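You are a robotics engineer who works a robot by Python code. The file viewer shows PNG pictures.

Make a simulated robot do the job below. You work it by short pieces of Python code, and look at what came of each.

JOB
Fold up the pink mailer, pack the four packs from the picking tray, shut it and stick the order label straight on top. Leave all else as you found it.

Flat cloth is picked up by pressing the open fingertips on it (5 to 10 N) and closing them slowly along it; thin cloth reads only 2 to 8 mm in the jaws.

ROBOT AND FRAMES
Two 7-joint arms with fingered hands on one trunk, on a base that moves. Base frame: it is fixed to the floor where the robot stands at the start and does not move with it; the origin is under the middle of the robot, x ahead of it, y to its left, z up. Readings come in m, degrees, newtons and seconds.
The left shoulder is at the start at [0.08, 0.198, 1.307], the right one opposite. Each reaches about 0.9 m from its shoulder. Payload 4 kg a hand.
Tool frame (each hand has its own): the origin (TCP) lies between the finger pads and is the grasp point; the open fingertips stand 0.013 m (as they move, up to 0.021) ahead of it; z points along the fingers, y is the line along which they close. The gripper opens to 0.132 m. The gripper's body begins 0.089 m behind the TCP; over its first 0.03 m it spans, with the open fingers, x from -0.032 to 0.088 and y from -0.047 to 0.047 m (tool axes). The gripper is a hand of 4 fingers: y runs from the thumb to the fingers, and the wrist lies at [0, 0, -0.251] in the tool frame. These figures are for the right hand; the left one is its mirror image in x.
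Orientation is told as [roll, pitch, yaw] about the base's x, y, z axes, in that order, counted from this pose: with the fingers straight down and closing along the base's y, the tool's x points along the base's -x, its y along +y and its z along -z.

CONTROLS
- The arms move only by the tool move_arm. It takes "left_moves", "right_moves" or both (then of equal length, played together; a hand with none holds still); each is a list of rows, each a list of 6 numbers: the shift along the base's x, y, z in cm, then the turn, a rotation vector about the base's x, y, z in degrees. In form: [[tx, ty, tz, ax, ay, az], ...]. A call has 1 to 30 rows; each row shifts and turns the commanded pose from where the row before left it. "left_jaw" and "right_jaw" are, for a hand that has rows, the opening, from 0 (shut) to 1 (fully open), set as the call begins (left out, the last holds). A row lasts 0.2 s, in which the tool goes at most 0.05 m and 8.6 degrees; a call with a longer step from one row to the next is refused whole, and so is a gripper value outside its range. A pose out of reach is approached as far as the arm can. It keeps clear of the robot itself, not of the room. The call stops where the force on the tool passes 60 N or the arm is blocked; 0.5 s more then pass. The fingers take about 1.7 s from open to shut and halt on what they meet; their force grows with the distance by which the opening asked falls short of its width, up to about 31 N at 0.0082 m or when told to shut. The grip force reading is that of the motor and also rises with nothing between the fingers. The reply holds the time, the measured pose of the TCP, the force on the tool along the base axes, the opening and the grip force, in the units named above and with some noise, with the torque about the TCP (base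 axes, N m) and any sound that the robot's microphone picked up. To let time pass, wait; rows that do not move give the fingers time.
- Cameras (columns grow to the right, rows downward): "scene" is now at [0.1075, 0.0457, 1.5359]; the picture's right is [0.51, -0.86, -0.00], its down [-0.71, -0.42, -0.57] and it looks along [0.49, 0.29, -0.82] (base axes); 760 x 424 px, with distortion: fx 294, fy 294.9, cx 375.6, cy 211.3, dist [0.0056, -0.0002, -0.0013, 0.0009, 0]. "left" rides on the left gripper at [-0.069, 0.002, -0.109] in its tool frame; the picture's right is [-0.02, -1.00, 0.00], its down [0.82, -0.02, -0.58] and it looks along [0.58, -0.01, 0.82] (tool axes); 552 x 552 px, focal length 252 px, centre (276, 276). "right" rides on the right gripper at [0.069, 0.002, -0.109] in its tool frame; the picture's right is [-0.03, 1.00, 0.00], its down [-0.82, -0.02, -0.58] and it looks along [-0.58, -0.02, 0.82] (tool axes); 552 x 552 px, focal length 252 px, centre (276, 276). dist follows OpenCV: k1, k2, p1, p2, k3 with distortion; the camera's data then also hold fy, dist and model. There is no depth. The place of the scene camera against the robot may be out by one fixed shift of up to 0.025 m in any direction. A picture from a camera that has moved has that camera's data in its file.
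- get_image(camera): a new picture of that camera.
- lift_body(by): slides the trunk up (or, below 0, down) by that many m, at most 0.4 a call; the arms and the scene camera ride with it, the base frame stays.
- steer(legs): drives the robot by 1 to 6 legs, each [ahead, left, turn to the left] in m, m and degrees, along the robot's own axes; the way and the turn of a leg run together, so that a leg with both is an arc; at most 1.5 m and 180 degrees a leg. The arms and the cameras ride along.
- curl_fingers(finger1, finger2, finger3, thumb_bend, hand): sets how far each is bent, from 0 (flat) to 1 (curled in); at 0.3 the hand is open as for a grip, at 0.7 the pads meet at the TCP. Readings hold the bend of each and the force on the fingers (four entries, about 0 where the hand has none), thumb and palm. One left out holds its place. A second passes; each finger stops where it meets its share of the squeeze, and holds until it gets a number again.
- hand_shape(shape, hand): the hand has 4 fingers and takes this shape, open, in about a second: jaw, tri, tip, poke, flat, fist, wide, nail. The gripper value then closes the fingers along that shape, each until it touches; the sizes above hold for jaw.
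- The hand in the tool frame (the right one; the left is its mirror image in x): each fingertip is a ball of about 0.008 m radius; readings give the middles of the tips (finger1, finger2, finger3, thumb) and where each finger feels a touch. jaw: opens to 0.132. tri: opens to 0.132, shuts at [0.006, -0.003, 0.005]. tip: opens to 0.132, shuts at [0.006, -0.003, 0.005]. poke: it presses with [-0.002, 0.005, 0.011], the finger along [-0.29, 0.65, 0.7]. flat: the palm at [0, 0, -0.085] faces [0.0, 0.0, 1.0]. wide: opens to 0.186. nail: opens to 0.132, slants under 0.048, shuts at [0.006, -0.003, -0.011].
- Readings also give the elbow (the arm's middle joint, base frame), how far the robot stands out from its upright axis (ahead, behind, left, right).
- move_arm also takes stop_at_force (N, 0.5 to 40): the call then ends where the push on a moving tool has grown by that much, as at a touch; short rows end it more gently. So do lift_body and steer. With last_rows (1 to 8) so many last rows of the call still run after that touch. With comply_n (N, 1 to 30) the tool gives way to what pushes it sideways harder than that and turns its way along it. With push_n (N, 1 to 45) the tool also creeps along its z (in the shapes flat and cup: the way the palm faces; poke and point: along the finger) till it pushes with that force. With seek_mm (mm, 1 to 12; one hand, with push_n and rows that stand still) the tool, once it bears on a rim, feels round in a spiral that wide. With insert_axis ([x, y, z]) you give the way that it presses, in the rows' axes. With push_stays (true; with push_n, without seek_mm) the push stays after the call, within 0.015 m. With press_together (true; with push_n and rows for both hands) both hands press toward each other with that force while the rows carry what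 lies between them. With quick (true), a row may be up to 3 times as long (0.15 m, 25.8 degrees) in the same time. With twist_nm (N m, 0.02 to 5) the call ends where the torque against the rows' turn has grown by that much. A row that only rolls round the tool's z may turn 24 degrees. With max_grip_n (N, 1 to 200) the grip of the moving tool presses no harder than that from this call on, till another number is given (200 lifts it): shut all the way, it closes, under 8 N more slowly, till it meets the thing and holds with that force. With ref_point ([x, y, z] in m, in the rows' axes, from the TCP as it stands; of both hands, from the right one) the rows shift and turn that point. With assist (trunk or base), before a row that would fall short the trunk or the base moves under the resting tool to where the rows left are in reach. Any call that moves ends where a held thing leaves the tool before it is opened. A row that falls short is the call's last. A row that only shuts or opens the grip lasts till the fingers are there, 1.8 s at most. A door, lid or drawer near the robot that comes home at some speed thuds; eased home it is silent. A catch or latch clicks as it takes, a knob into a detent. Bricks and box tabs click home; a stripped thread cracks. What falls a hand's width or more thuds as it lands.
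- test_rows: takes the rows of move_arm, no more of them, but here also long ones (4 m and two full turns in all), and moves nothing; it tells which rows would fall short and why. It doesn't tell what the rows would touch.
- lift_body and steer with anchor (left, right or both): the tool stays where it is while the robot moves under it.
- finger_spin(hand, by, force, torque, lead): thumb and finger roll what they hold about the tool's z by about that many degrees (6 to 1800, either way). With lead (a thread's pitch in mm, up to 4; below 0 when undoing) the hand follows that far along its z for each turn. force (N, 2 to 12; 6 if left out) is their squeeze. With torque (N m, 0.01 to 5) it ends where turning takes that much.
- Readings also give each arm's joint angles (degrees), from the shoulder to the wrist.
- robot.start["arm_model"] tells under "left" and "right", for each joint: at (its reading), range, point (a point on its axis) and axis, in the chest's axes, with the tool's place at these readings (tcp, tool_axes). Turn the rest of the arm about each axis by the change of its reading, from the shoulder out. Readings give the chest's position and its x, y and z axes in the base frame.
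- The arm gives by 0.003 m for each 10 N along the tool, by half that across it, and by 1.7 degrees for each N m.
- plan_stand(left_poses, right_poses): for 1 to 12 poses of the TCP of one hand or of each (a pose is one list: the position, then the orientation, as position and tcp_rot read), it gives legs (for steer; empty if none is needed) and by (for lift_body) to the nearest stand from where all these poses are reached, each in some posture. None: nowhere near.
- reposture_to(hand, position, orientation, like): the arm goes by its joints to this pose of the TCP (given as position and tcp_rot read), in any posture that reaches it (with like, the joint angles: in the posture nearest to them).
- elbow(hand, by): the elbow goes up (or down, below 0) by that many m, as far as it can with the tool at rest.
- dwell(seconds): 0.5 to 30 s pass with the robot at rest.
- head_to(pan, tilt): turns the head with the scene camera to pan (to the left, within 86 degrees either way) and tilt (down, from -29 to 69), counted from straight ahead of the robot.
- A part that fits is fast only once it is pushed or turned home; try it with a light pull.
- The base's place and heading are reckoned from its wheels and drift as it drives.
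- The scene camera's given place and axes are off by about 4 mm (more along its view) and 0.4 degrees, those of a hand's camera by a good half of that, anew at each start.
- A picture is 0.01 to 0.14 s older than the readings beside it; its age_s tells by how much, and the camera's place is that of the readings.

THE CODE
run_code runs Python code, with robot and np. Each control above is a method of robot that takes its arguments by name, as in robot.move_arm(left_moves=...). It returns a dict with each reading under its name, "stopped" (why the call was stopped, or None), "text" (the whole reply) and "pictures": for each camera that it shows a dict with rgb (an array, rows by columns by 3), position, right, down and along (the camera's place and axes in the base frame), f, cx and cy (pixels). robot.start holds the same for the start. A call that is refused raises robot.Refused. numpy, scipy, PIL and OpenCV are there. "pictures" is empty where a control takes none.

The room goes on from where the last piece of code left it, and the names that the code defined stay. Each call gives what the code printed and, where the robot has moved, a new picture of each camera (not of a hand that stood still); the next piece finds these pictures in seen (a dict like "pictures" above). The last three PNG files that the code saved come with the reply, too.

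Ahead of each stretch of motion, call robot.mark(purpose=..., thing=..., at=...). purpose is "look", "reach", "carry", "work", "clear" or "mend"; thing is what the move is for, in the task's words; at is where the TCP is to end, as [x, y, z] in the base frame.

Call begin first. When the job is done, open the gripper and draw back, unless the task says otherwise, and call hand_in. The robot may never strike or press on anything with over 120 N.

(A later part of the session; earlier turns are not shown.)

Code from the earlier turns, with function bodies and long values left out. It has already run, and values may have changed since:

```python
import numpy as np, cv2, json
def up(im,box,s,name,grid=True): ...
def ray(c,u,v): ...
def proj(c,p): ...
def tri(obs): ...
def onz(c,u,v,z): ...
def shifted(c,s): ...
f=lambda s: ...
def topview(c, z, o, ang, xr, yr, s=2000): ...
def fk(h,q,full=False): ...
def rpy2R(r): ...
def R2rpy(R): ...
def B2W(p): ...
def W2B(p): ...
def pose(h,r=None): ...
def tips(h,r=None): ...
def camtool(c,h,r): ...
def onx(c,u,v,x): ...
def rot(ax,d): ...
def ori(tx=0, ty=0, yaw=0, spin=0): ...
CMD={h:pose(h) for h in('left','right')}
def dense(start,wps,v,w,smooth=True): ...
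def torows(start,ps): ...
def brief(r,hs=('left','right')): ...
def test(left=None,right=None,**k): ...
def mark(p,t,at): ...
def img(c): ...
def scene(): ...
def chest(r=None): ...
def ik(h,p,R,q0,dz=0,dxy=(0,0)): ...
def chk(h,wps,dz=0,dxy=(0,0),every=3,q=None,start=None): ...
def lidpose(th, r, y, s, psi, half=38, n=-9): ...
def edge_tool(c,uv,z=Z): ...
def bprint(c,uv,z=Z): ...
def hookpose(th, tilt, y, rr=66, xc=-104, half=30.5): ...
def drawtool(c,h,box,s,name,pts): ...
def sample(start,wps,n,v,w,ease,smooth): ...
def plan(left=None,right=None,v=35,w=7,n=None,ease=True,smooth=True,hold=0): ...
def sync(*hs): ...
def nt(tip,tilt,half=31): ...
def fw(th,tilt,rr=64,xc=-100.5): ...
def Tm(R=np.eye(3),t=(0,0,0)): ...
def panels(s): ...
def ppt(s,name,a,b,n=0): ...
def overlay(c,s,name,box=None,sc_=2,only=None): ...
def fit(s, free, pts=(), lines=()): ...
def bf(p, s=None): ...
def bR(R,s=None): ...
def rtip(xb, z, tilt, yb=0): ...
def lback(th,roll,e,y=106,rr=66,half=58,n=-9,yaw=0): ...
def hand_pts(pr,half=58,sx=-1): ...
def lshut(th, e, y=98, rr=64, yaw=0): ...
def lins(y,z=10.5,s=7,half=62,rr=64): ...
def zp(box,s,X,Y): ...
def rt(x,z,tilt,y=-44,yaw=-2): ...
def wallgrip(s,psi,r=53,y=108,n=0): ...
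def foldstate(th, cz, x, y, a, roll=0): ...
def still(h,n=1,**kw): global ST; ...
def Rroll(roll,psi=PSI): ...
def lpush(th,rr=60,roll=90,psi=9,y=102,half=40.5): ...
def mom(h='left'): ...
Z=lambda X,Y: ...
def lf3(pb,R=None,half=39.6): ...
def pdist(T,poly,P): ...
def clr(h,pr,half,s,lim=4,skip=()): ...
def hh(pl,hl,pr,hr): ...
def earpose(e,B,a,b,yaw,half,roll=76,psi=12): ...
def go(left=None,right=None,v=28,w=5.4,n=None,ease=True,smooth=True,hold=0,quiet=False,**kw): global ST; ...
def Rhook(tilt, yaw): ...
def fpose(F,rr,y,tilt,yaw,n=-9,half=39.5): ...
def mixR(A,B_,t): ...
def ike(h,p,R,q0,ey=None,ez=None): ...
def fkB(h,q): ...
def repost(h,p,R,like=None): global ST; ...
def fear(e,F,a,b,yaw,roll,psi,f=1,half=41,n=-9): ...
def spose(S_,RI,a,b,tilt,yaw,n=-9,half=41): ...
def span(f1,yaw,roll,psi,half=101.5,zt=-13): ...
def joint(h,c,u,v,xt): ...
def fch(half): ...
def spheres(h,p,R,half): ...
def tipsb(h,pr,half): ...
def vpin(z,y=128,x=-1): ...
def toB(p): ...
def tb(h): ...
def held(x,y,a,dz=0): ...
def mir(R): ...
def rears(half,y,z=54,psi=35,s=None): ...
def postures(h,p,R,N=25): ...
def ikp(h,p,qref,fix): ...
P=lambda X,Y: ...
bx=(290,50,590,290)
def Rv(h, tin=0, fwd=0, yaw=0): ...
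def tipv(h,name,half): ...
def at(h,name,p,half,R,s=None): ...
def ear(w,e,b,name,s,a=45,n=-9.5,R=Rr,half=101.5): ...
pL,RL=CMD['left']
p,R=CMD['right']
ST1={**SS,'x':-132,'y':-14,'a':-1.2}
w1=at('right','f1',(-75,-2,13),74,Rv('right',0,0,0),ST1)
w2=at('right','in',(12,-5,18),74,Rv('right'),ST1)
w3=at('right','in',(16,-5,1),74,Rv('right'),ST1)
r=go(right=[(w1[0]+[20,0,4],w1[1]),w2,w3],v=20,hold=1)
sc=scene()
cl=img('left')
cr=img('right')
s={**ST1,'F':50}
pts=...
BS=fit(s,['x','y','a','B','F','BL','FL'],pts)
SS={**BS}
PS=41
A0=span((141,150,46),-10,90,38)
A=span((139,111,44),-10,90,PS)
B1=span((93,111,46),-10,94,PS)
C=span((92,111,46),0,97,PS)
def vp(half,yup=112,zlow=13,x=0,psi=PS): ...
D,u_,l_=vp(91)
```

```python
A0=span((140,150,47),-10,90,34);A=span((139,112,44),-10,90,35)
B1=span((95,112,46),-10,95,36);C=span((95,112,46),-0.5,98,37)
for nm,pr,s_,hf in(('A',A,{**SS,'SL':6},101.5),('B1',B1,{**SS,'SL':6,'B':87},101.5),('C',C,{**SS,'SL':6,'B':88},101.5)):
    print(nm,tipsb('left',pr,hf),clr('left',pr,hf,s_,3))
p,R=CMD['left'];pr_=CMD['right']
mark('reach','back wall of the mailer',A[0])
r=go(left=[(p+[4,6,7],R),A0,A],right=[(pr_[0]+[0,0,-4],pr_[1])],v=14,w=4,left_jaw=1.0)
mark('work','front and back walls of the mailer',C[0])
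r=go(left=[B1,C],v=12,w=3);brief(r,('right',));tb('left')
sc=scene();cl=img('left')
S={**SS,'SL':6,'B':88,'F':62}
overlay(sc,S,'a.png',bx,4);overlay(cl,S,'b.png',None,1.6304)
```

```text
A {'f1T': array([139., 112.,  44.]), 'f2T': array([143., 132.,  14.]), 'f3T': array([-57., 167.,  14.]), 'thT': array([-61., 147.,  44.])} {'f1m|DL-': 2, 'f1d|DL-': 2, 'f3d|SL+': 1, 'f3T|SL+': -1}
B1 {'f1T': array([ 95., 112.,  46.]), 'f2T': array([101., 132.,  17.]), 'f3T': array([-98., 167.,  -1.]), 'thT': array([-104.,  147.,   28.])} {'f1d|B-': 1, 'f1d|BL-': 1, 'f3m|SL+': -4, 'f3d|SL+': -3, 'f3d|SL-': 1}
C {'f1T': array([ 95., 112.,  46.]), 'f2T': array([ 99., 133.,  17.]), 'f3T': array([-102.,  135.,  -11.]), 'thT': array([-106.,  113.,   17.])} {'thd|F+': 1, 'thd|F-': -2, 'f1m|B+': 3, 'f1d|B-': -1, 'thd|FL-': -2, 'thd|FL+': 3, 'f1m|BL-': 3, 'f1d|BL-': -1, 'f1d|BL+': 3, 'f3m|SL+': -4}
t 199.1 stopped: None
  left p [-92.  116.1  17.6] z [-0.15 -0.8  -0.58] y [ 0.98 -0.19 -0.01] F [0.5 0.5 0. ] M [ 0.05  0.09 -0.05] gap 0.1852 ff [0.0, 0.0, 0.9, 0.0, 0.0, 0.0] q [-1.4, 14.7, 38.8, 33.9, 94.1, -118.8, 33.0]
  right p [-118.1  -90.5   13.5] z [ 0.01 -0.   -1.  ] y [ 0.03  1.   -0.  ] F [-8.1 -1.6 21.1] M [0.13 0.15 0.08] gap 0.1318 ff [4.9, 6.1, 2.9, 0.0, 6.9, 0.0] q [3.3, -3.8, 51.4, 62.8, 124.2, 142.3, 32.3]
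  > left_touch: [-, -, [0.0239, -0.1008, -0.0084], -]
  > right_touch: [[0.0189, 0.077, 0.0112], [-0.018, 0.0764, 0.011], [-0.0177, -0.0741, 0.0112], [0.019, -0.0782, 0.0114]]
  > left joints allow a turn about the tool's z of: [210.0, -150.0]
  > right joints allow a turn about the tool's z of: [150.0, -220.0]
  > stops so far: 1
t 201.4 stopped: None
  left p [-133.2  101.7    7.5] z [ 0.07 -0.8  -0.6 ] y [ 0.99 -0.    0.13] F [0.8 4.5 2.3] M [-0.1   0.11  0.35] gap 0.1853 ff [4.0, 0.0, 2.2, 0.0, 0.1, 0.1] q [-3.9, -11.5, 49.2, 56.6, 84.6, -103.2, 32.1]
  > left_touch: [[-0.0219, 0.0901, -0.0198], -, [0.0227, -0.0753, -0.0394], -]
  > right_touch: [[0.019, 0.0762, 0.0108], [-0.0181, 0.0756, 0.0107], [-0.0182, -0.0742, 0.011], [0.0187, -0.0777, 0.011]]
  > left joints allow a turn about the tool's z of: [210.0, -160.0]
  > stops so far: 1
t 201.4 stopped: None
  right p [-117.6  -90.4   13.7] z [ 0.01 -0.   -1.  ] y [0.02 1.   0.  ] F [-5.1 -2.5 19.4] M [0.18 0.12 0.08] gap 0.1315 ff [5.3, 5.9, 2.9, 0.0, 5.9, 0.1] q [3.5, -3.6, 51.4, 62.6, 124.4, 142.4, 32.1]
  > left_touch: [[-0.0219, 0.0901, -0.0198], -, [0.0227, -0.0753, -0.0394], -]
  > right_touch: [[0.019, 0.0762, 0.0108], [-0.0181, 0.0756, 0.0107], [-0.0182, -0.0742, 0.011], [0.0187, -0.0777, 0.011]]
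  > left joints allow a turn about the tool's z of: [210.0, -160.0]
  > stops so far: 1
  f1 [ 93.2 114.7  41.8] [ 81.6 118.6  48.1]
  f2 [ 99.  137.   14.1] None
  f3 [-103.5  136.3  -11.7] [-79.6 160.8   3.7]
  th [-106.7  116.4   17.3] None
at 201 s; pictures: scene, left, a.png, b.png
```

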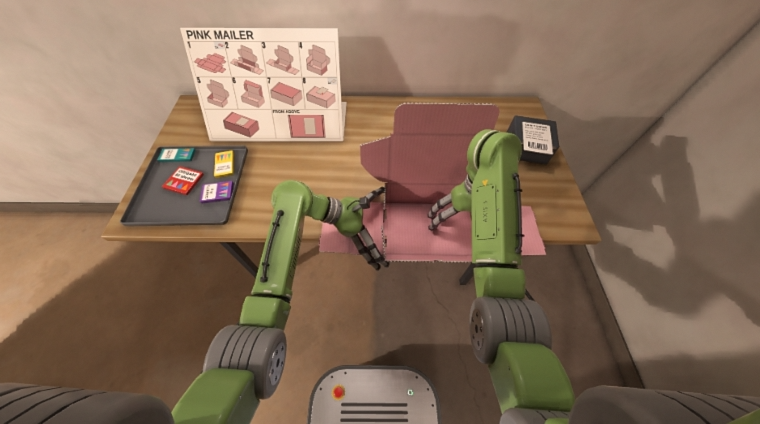

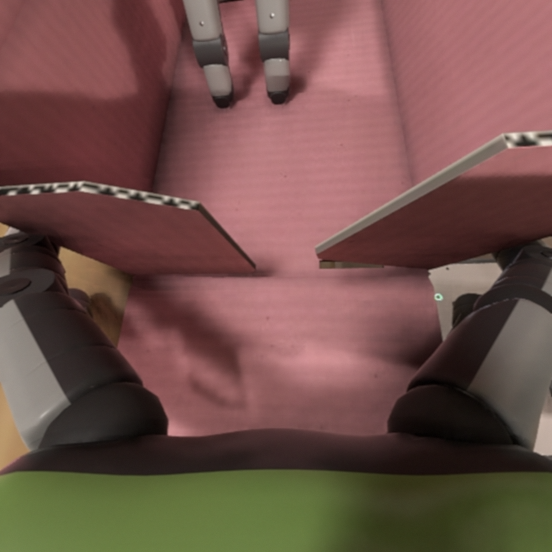

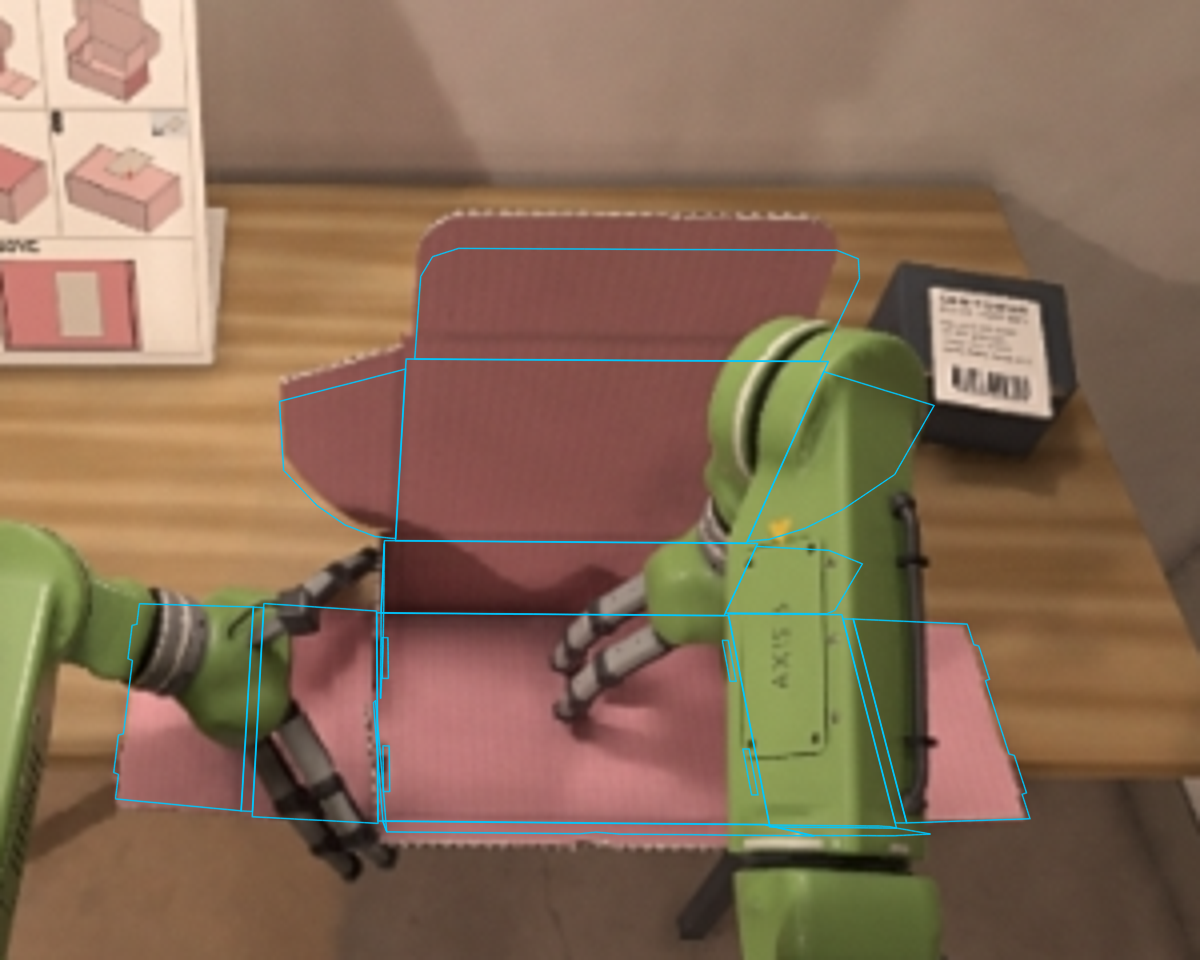

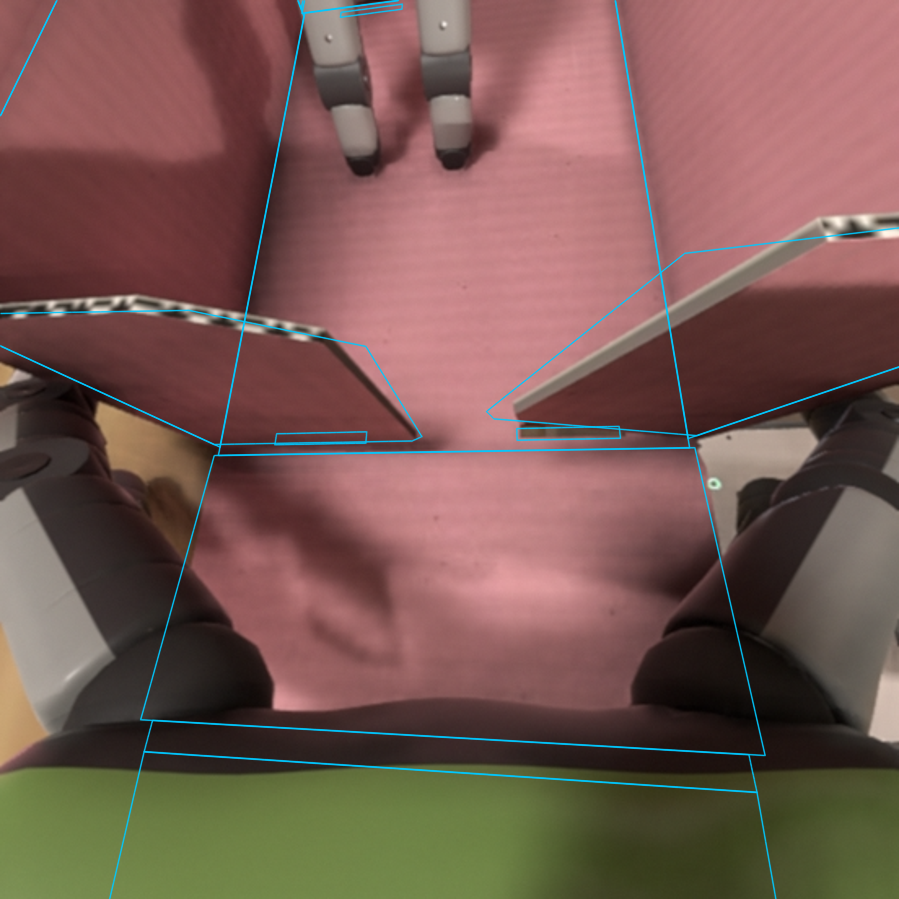

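```python
D,u_,l_=vp(89,yup=111.5,zlow=15,x=0,psi=45);print(u_,l_)
mid=(0.5*(C[0]+D[0])+[0,-2,0],mixR(C[1],D[1],0.5));print(tipsb('left',mid,95))
r=go(left=[mid,D],n=6,hold=1,left_jaw=0.905);brief(r,('right',));tb('left');print(r['left_bend'],r['left_fingertips'])
sc=scene();cl=img('left')
S={**SS,'SL':6,'B':88,'F':88}
overlay(sc,S,'a.png',bx,4);overlay(cl,S,'b.png',None,1.6304)
```

```text
[  0.  111.5  49.1] [ -0.  128.9  15. ]
{'f1T': array([ 92., 109.,  47.]), 'f2T': array([ 94., 133.,  20.]), 'f3T': array([-95., 134.,   7.]), 'thT': array([-97., 110.,  34.])}
t 203.3 stopped: None
  left p [-130.1  109.2   30. ] z [-0.01 -0.7  -0.71] y [ 1.   -0.01 -0.  ] F [ 0.9  0.2 -0.9] M [-0.    0.02  0.  ] gap 0.1576 ff [1.0, 0.1, 0.0, 0.0, 0.9, 0.0] q [-5.7, -9.0, 56.2, 52.7, 82.5, -114.4, 48.6]
  > left_touch: [[-0.0201, 0.0803, -0.0148], -, -, [-0.0191, -0.0767, -0.0132]]
  > right_touch: [[0.0195, 0.0759, 0.0111], [-0.0182, 0.0749, 0.0107], [-0.0179, -0.0739, 0.0118], [0.0195, -0.0772, 0.0116]]
  > left joints allow a turn about the tool's z of: [230.0, -140.0]
  > stops so far: 1
t 203.3 stopped: None
  right p [-117.4  -92.7   13.9] z [ 0.01 -0.   -1.  ] y [ 0.02  1.   -0.  ] F [-4.  -0.6 21.5] M [0.03 0.19 0.03] gap 0.1315 ff [6.8, 4.8, 3.3, 0.0, 7.0, 0.0] q [3.3, -3.6, 51.4, 62.7, 124.3, 142.3, 32.3]
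  > left_touch: [[-0.0201, 0.0803, -0.0148], -, -, [-0.0191, -0.0767, -0.0132]]
  > right_touch: [[0.0195, 0.0759, 0.0111], [-0.0182, 0.0749, 0.0107], [-0.0179, -0.0739, 0.0118], [0.0195, -0.0772, 0.0116]]
  > left joints allow a turn about the tool's z of: [230.0, -140.0]
  > stops so far: 1
  f1 [ 87.7 114.6  45.8] [ 79.4 119.6  54.6]
  f2 [ 81.5 135.7  17. ] None
  f3 [-86.  137.9  18.7] None
  th [-86.2 111.   44.3] [-77.6 119.1  52.9]
[0.16, 0.23, 0.2, 0.08] [[-0.0175, 0.0887, -0.0051], [0.0178, 0.0825, 0.0005], [0.0184, -0.085, -0.0021], [-0.0188, -0.0852, -0.0014]]
at 203 s; pictures: scene, left, a.png, b.png
```

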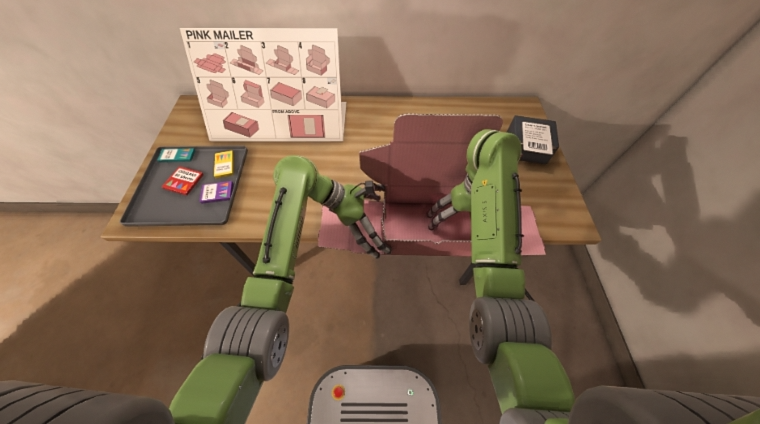

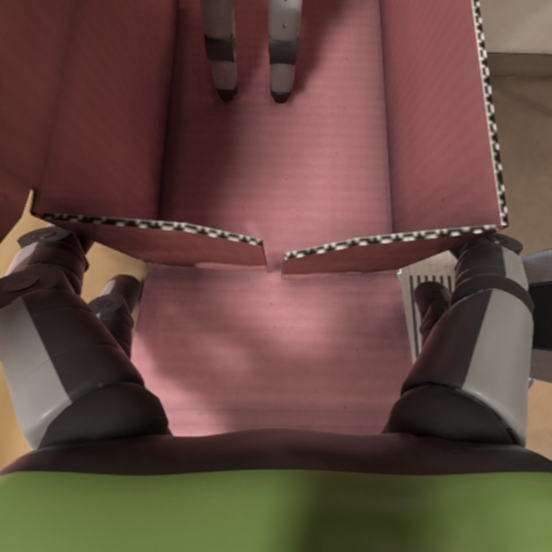

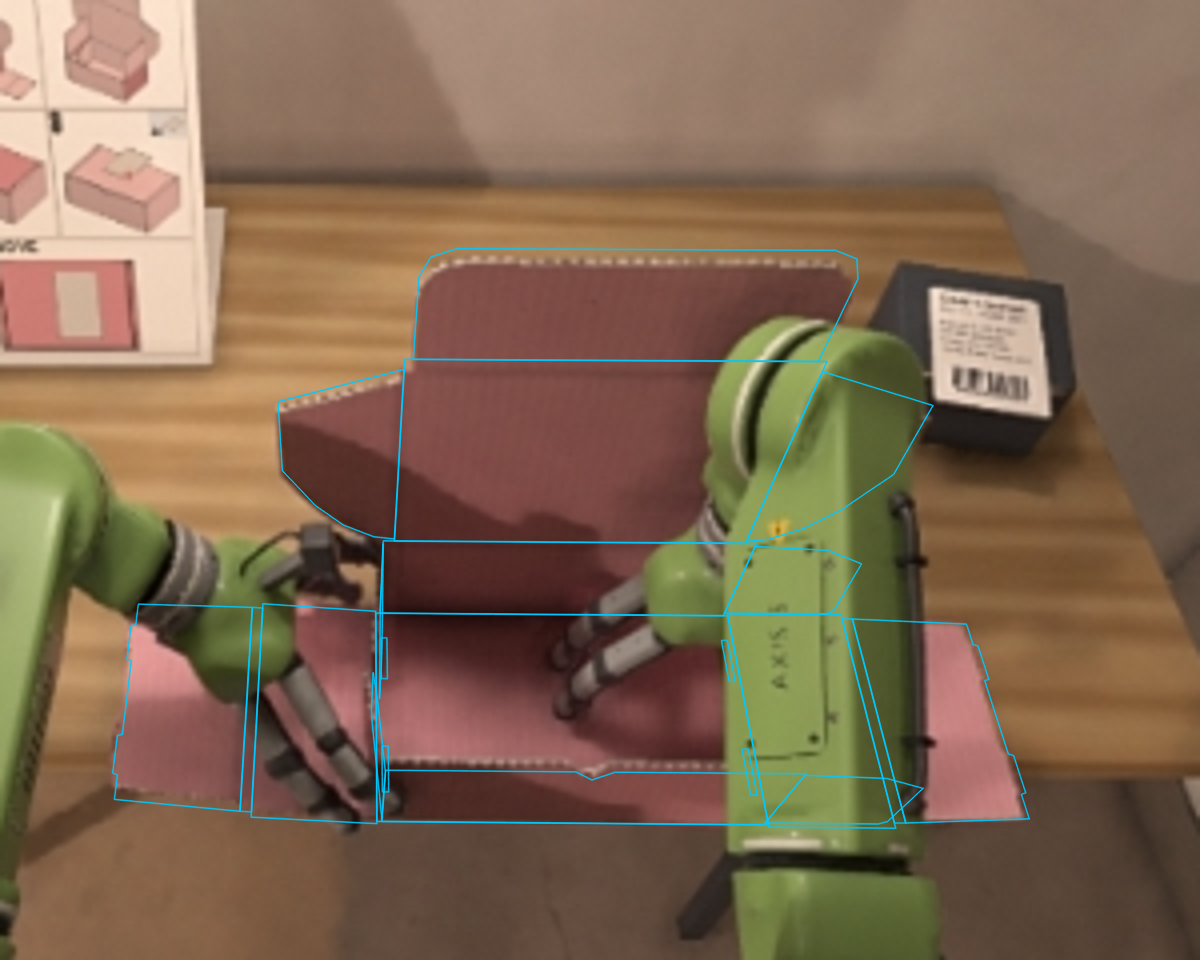

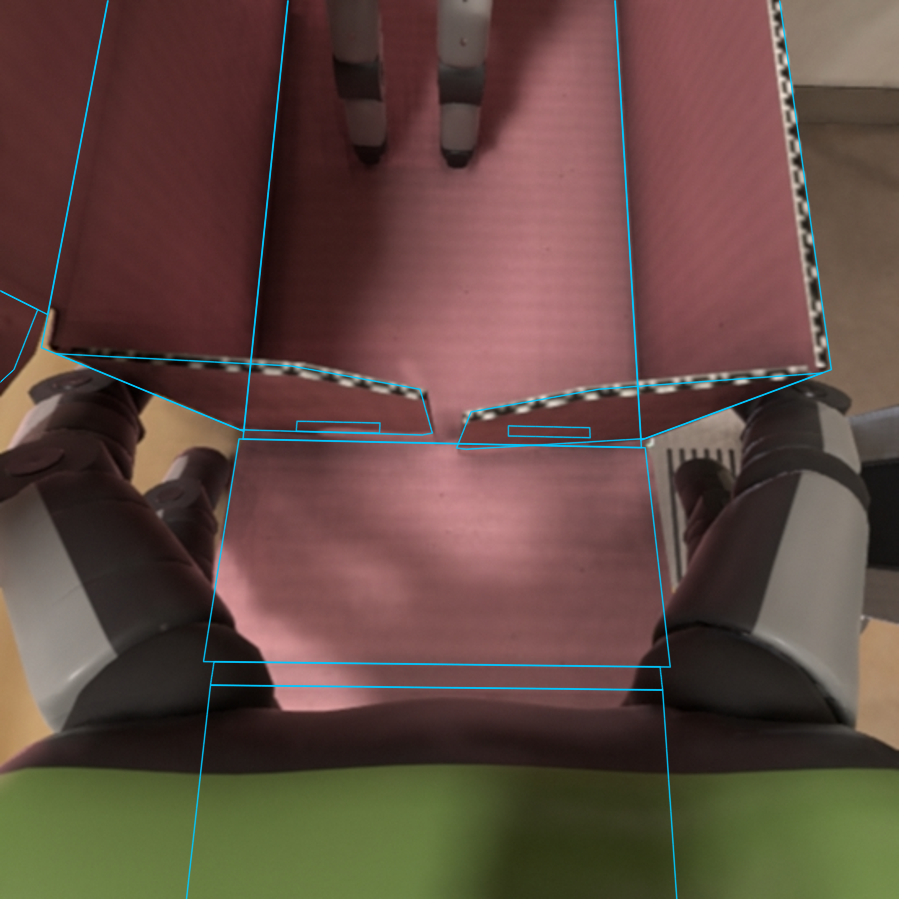

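```python
r=robot.curl_fingers(finger2=0.53,finger3=0.53,hand='left');ST=r;print(r['left_finger forces'],r['left_bend']);tb('left')
p,R=CMD['left']
mark('work','side panel of the mailer',p+[0,0,-9])
r=go(left=[(p+[0,0,-10],R)],n=3,hold=2,ease=False);tb('left');print(r['left_bend'])
cl=img('left')
S={**SS,'SL':0,'B':88.5,'F':90}
overlay(cl,S,'b.png',None,1.6304)
```

```text
[2.2, 3.0, 4.6, 0.1, 4.3, 0.0] [0.18, 0.45, 0.43, 0.31]
  f1 [ 84.1 113.8  47.2] [ 75.9 120.4  56.5]
  f2 [ 45.8 131.7  13.4] [ 49.5 130.1   4.1]
  f3 [-54.8 133.8  14.1] [-58.7 124.3  10.9]
  th [-87.3 113.   46.3] [-77.7 121.5  55. ]
t 205.7 stopped: None
  left p [-128.2  111.6   31.7] z [-0.   -0.7  -0.71] y [ 1.   -0.01  0.01] F [-6.7  5.6 22.3] M [ 0.17 -0.05 -0.26] gap 0.1563 ff [1.1, 12.3, 10.8, 0.0, 5.7, 0.0] q [-5.5, -8.6, 55.9, 52.5, 82.4, -114.3, 47.8]
  > left_mean force: [-8.49, 3.14, 21.94]
  > left_touch: [[-0.0198, 0.076, -0.011], [0.023, 0.0502, 0.0196], [0.0189, -0.0556, 0.0168], [-0.02, -0.0759, -0.011]]
  > right_mean force: [3.0, -0.65, 17.9]
  > right_touch: [[0.0199, 0.0767, 0.0109], [-0.0176, 0.0738, 0.0117], [-0.0177, -0.0738, 0.0121], [0.0201, -0.0773, 0.0112]]
  > left joints allow a turn about the tool's z of: [230.0, -140.0]
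  > stops so far: 1
  f1 [ 86.7 113.9  46.7] [ 76.7 119.1  54.1]
  f2 [ 47.4 131.7  12.5] [ 51.4 128.1   2. ]
  f3 [-51.3 133.1  12.5] [-54.5 127.7   6. ]
  th [-84.3 112.9  44.8] [-75.2 119.8  52.9]
[0.19, 0.46, 0.43, 0.31]
at 206 s; pictures: scene, b.png
```

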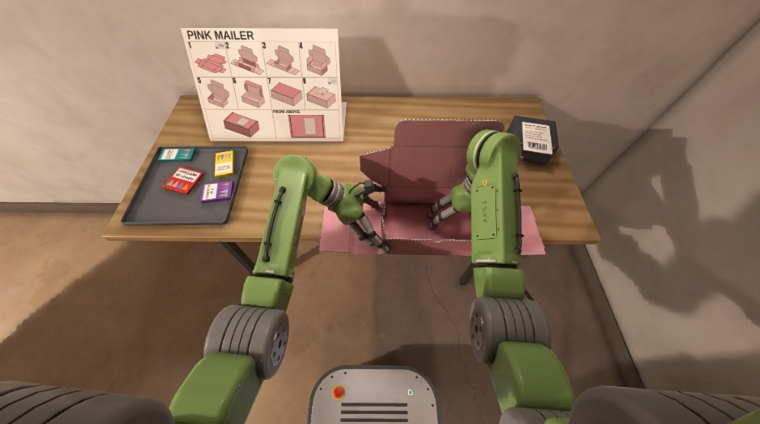

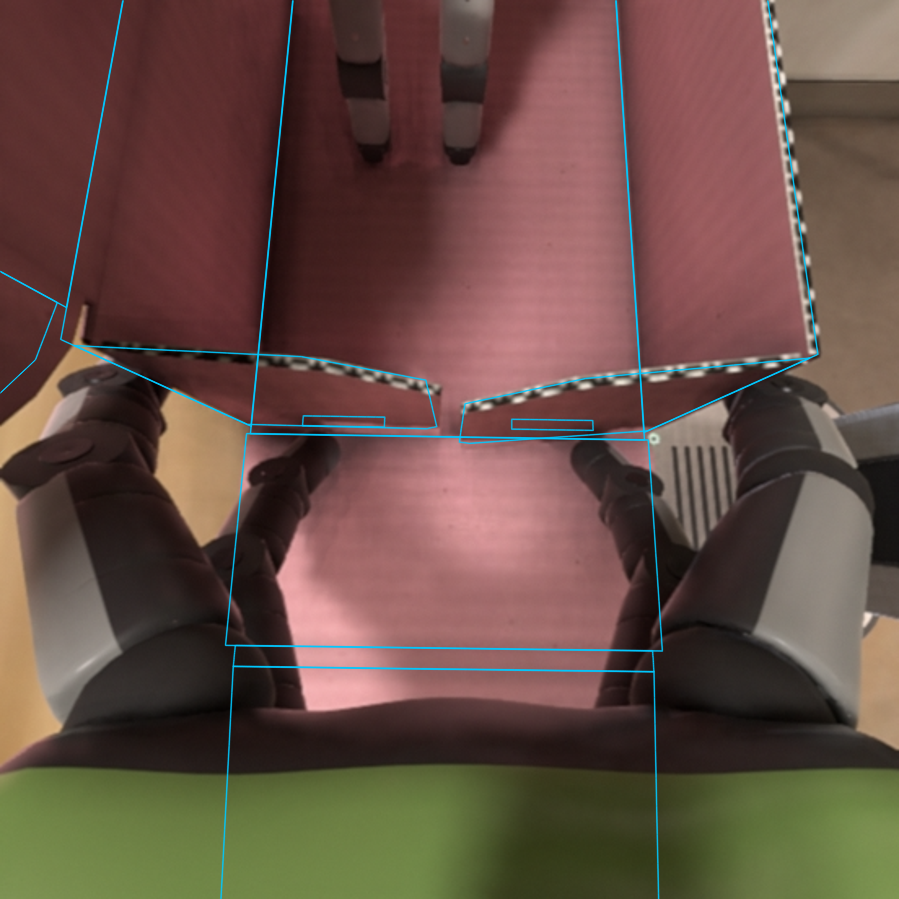

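```python
SS={**BS,'B':90,'F':90,'SL':0}
Rr=Rv('right',0,6)
W=[at('right','in',(16,-8,32),78,Rv('right',0,1)),at('right','in',(14,-60,50),92,Rv('right',0,3)),at('right','in',(18,-170,52),101.5,Rr),at('right','in',(45,-216,50),101.5,Rr)]
for pr in sample(CMD['right'],W,10,25,6,False,True): print(pr[0].round(0),clr('right',pr,101.5,SS,6))
t=test(right=W)
mark('reach','right back ear of the mailer',W[-1][0])
r=go(right=W,v=26,right_jaw=1.0);brief(r,('left',));tb('left');tb('right')
sc=scene();cl=img('left');cr=img('right')
overlay(sc,SS,'a.png',bx,4);overlay(cl,SS,'b.png',None,1.6304);overlay(cr,SS,'c.png',None,1.6304)
```

```text
[-115.  -98.   32.] {'wrist|Tk+': 6}
[-115. -114.   40.] {}
[-116. -145.   44.] {}
[-117. -175.   45.] {}
[-116. -203.   44.] {}
[-116. -231.   43.] {}
[-114. -258.   41.] {}
[-113. -285.   40.] {}
[-103. -309.   39.] {}
[ -86. -332.   38.] {}
10 rows: every row is in reach
right fingertips at the last pose, as now bent (base frame): [[0.452, 0.109, 0.832], [0.486, 0.12, 0.835], [0.534, -0.02, 0.836], [0.5, -0.031, 0.831]]
t 209.3 stopped: None
  right p [ -86.  -330.6   37.8] z [ 0.1  -0.   -0.99] y [ 0.01  1.   -0.  ] F [-0.4 -0.2  0. ] M [0.03 0.01 0.04] gap 0.185 ff [0.0, 0.1, 0.0, 0.0, 0.1, 0.0] q [30.7, 17.7, 40.6, 49.6, 136.7, 128.8, 14.4]
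  > left_touch: [[-0.0198, 0.0762, -0.0112], [0.0235, 0.0496, 0.0194], [0.0217, -0.0559, 0.0165], [-0.0198, -0.077, -0.0096]]
  > right joints allow a turn about the tool's z of: [160.0, -200.0]
  > stops so far: 1
t 209.3 stopped: None
  left p [-128.5  110.6   31.7] z [ 0.   -0.7  -0.71] y [ 1.   -0.    0.01] F [-6.8  5.8 23.4] M [ 0.14 -0.13 -0.05] gap 0.1564 ff [1.4, 13.3, 10.7, 0.1, 5.7, 0.0] q [-5.5, -8.8, 56.1, 52.7, 82.3, -114.1, 47.9]
  > left_touch: [[-0.0198, 0.0762, -0.0112], [0.0235, 0.0496, 0.0194], [0.0217, -0.0559, 0.0165], [-0.0198, -0.077, -0.0096]]
  > right joints allow a turn about the tool's z of: [160.0, -200.0]
  > stops so far: 1
  f1 [ 86.5 113.5  46.9] [ 76.6 118.9  54.4]
  f2 [ 47.2 131.1  12.6] [ 50.6 128.    1.9]
  f3 [-51.5 131.7  12.3] [-54.9 128.5   4.1]
  th [-84.4 111.3  44.6] [-76.5 117.4  51.6]
  f1 [  26.8 -215.2   47.6] None
  f2 [  62.7 -213.3   52. ] None
  f3 [  62.7 -418.4   53.1] None
  th [  26.  -417.1   50.1] None
at 209 s; pictures: scene, right, a.png, b.png, c.png
```

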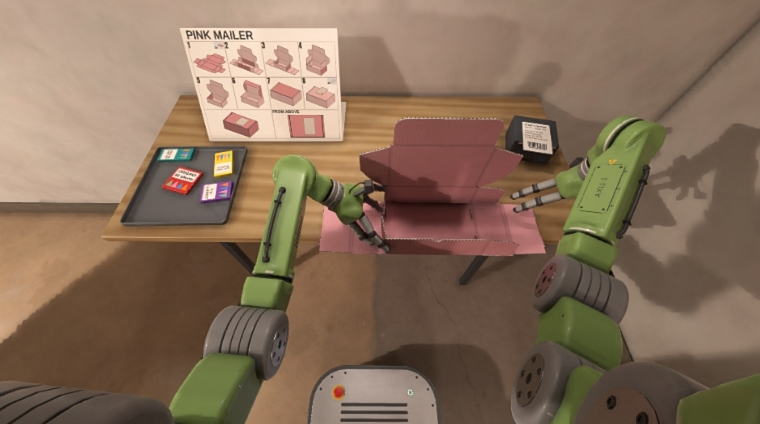

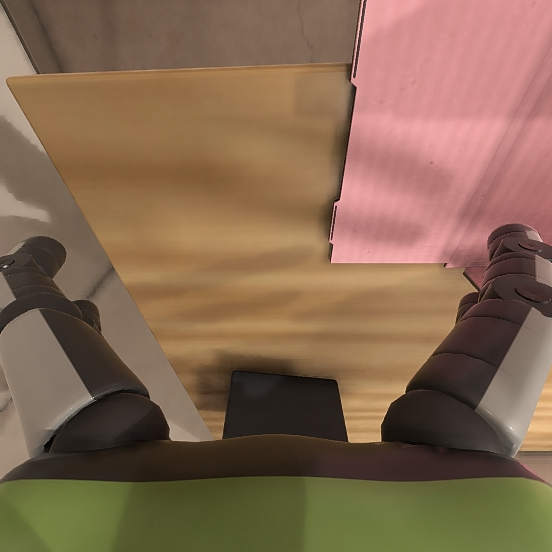

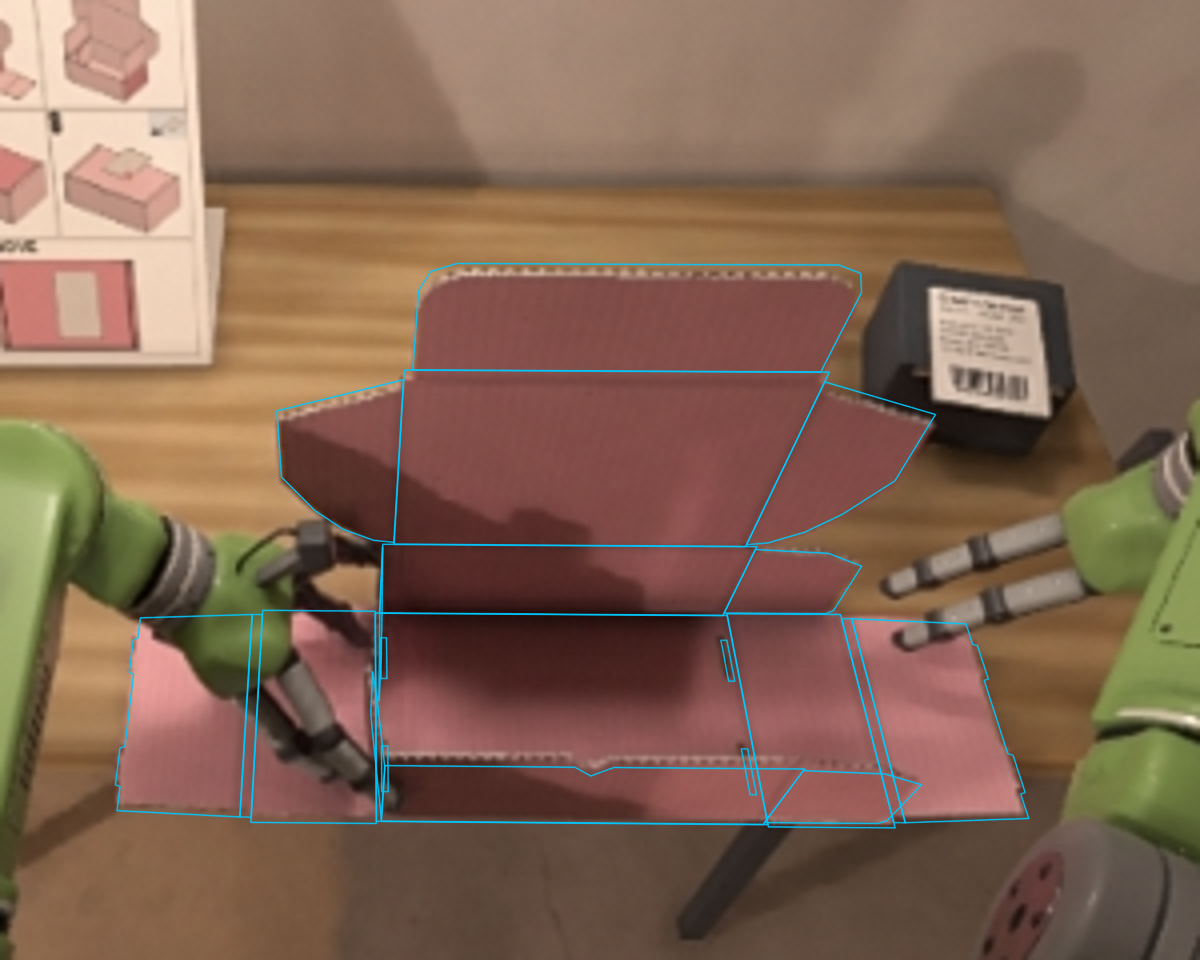

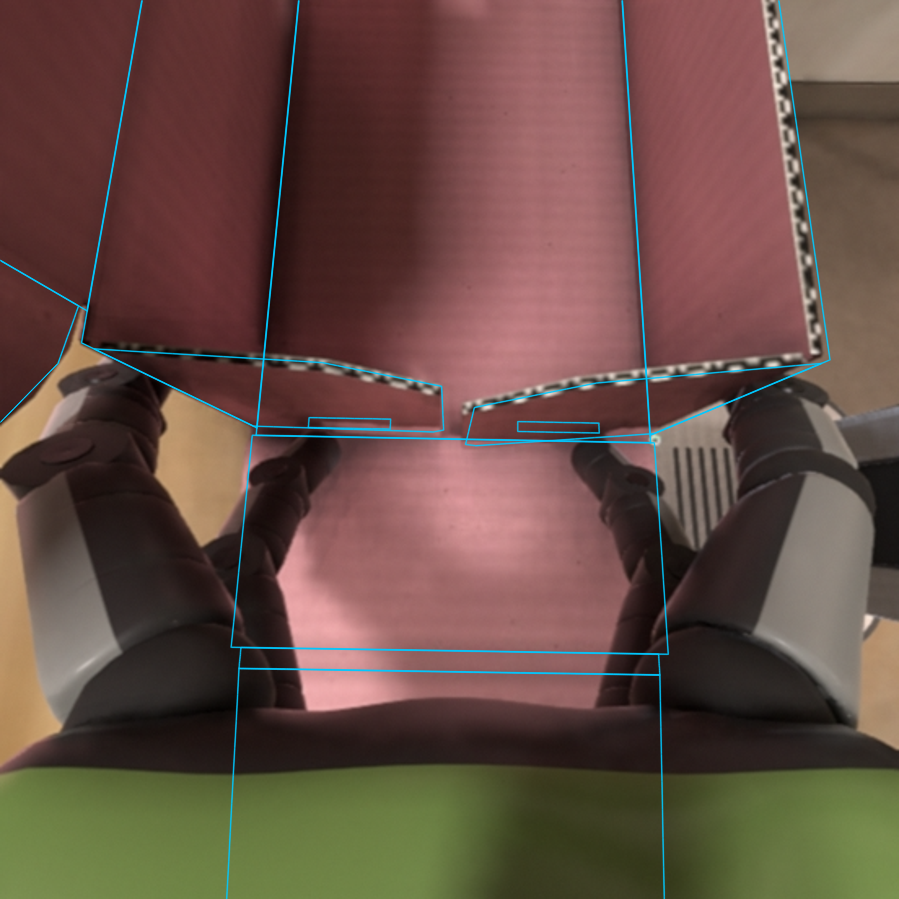

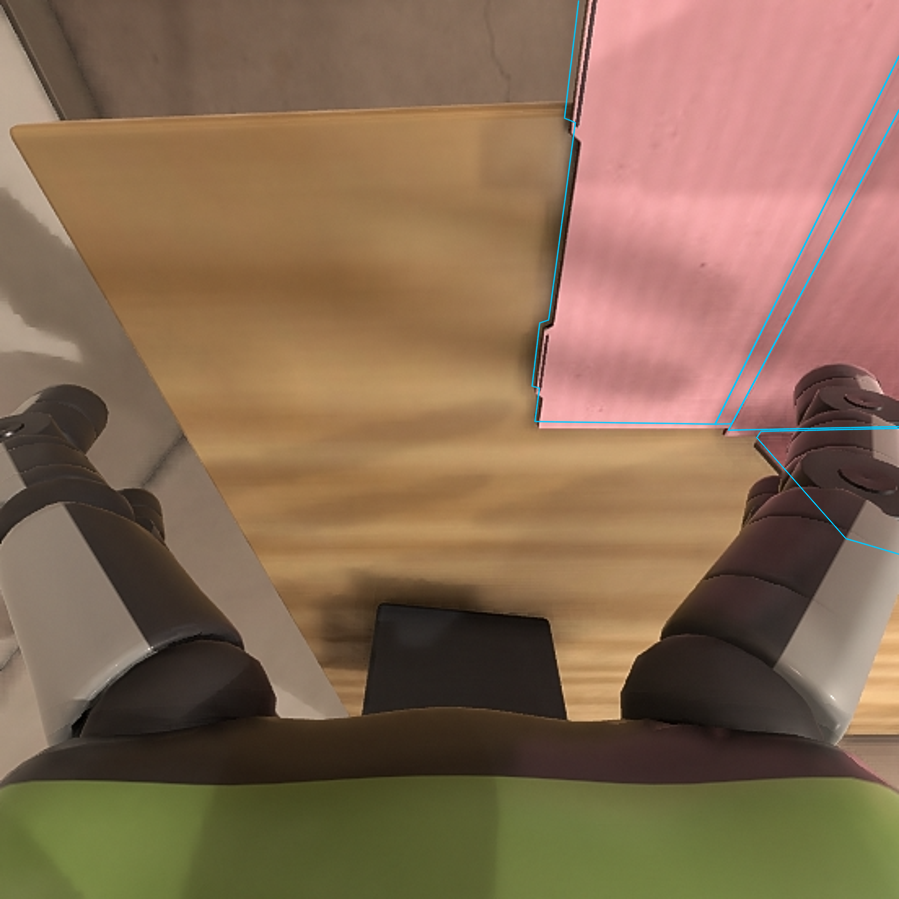

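```python
for uv in((600,265),(615,310),(640,388)): print(W2B(onz(sc,*uv,0)).round(0))
BS={**BS,'y':-13.2,'x':-129.5};SS={**BS,'B':90,'F':92,'SL':0}
Rr=Rv('right',0,6)
seqB=[(0,60,'f1'),(30,58,'f1'),(60,60,'f1'),(90,32,'f2'),(120,45,'f2'),(145,52,'f2'),(164,54,'f2')]
WB=[at('right','f1',(66,-217,47),101.5,Rr),at('right','f1',(93,-207,46),101.5,Rr),at('right','f1',(94,-185,45),101.5,Rr)]
for pr in WB: print(clr('right',pr,101.5,SS,5))
for e,b,nm in seqB:
    pr,st=ear('B',e,b,nm,SS,R=Rr);WB.append(pr);print(e,clr('right',pr,101.5,st,5))
t=test(right=WB,v=20)
mark('work','right back ear of the mailer',WB[-1][0])
r=go(right=WB,v=20);brief(r,('left',));tb('right')
sc=scene();cl=img('left')
S={**SS,'BR':164}
overlay(sc,S,'a.png',bx,4);overlay(cl,S,'b.png',None,1.6304)
```

```text
[   88. -1058.  -800.]
[ -143. -1038.  -800.]
[ -468. -1004.  -800.]
{}
{}
{}
0 {'f1m|BR-': 3, 'f1d|BR-': -1, 'f1T|BR-': 1}
30 {'f1d|BR-': 1, 'f1T|BR-': 1}
60 {'f1d|BR-': 2, 'f1T|BR-': 1}
90 {'f1d|BR-': 2, 'f1T|BR-': 0, 'f2d|BR-': 2, 'f2T|BR-': 0}
120 {'f2d|BR-': 2, 'f2T|BR-': 1}
145 {'f2d|BR-': 2, 'f2T|BR-': 1}
164 {'f2d|BR-': 1, 'f2T|BR-': 1}
16 rows: every row is in reach
right fingertips at the last pose, as now bent (base frame): [[0.385, 0.272, 0.843], [0.418, 0.285, 0.848], [0.484, 0.09, 0.848], [0.449, 0.08, 0.845]]
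t 212.9 stopped: None
  right p [ -95.9 -181.    33.3] z [ 0.1  -0.   -0.99] y [ 0.01  1.   -0.  ] F [ 0.3 -0.3  0.1] M [-0.03 -0.01  0.04] gap 0.1857 ff [0.1, 0.6, 0.0, 0.1, 0.1, 0.0] q [14.8, 0.2, 49.3, 62.9, 130.5, 135.8, 25.2]
  > left_touch: [[-0.0208, 0.0777, -0.0112], [0.0234, 0.0512, 0.0184], [0.0215, -0.0552, 0.0165], [-0.0199, -0.0761, -0.0098]]
  > right_touch: [-, [-0.0253, 0.1059, -0.0122], -, -]
  > right joints allow a turn about the tool's z of: [160.0, -210.0]
  > stops so far: 1
t 212.9 stopped: None
  left p [-127.1  109.5   31.5] z [ 0.   -0.71 -0.71] y [ 1.   -0.    0.01] F [-2.3  3.1 23.8] M [ 0.07 -0.07 -0.13] gap 0.1558 ff [2.0, 12.7, 11.0, 0.1, 4.5, 0.0] q [-5.5, -7.7, 53.5, 54.4, 82.6, -114.3, 48.2]
  > left_touch: [[-0.0208, 0.0777, -0.0112], [0.0234, 0.0512, 0.0184], [0.0215, -0.0552, 0.0165], [-0.0199, -0.0761, -0.0098]]
  > right_touch: [-, [-0.0253, 0.1059, -0.0122], -, -]
  > right joints allow a turn about the tool's z of: [160.0, -210.0]
  > stops so far: 1
  f1 [ 15.5 -63.6  43.9] None
  f2 [ 51.3 -64.8  47.5] [ 58.7 -61.6  47.9]
  f3 [  51.3 -269.9   48.6] None
  th [  14.6 -268.6   45.6] None
at 213 s; pictures: scene, right, a.png, b.png
```

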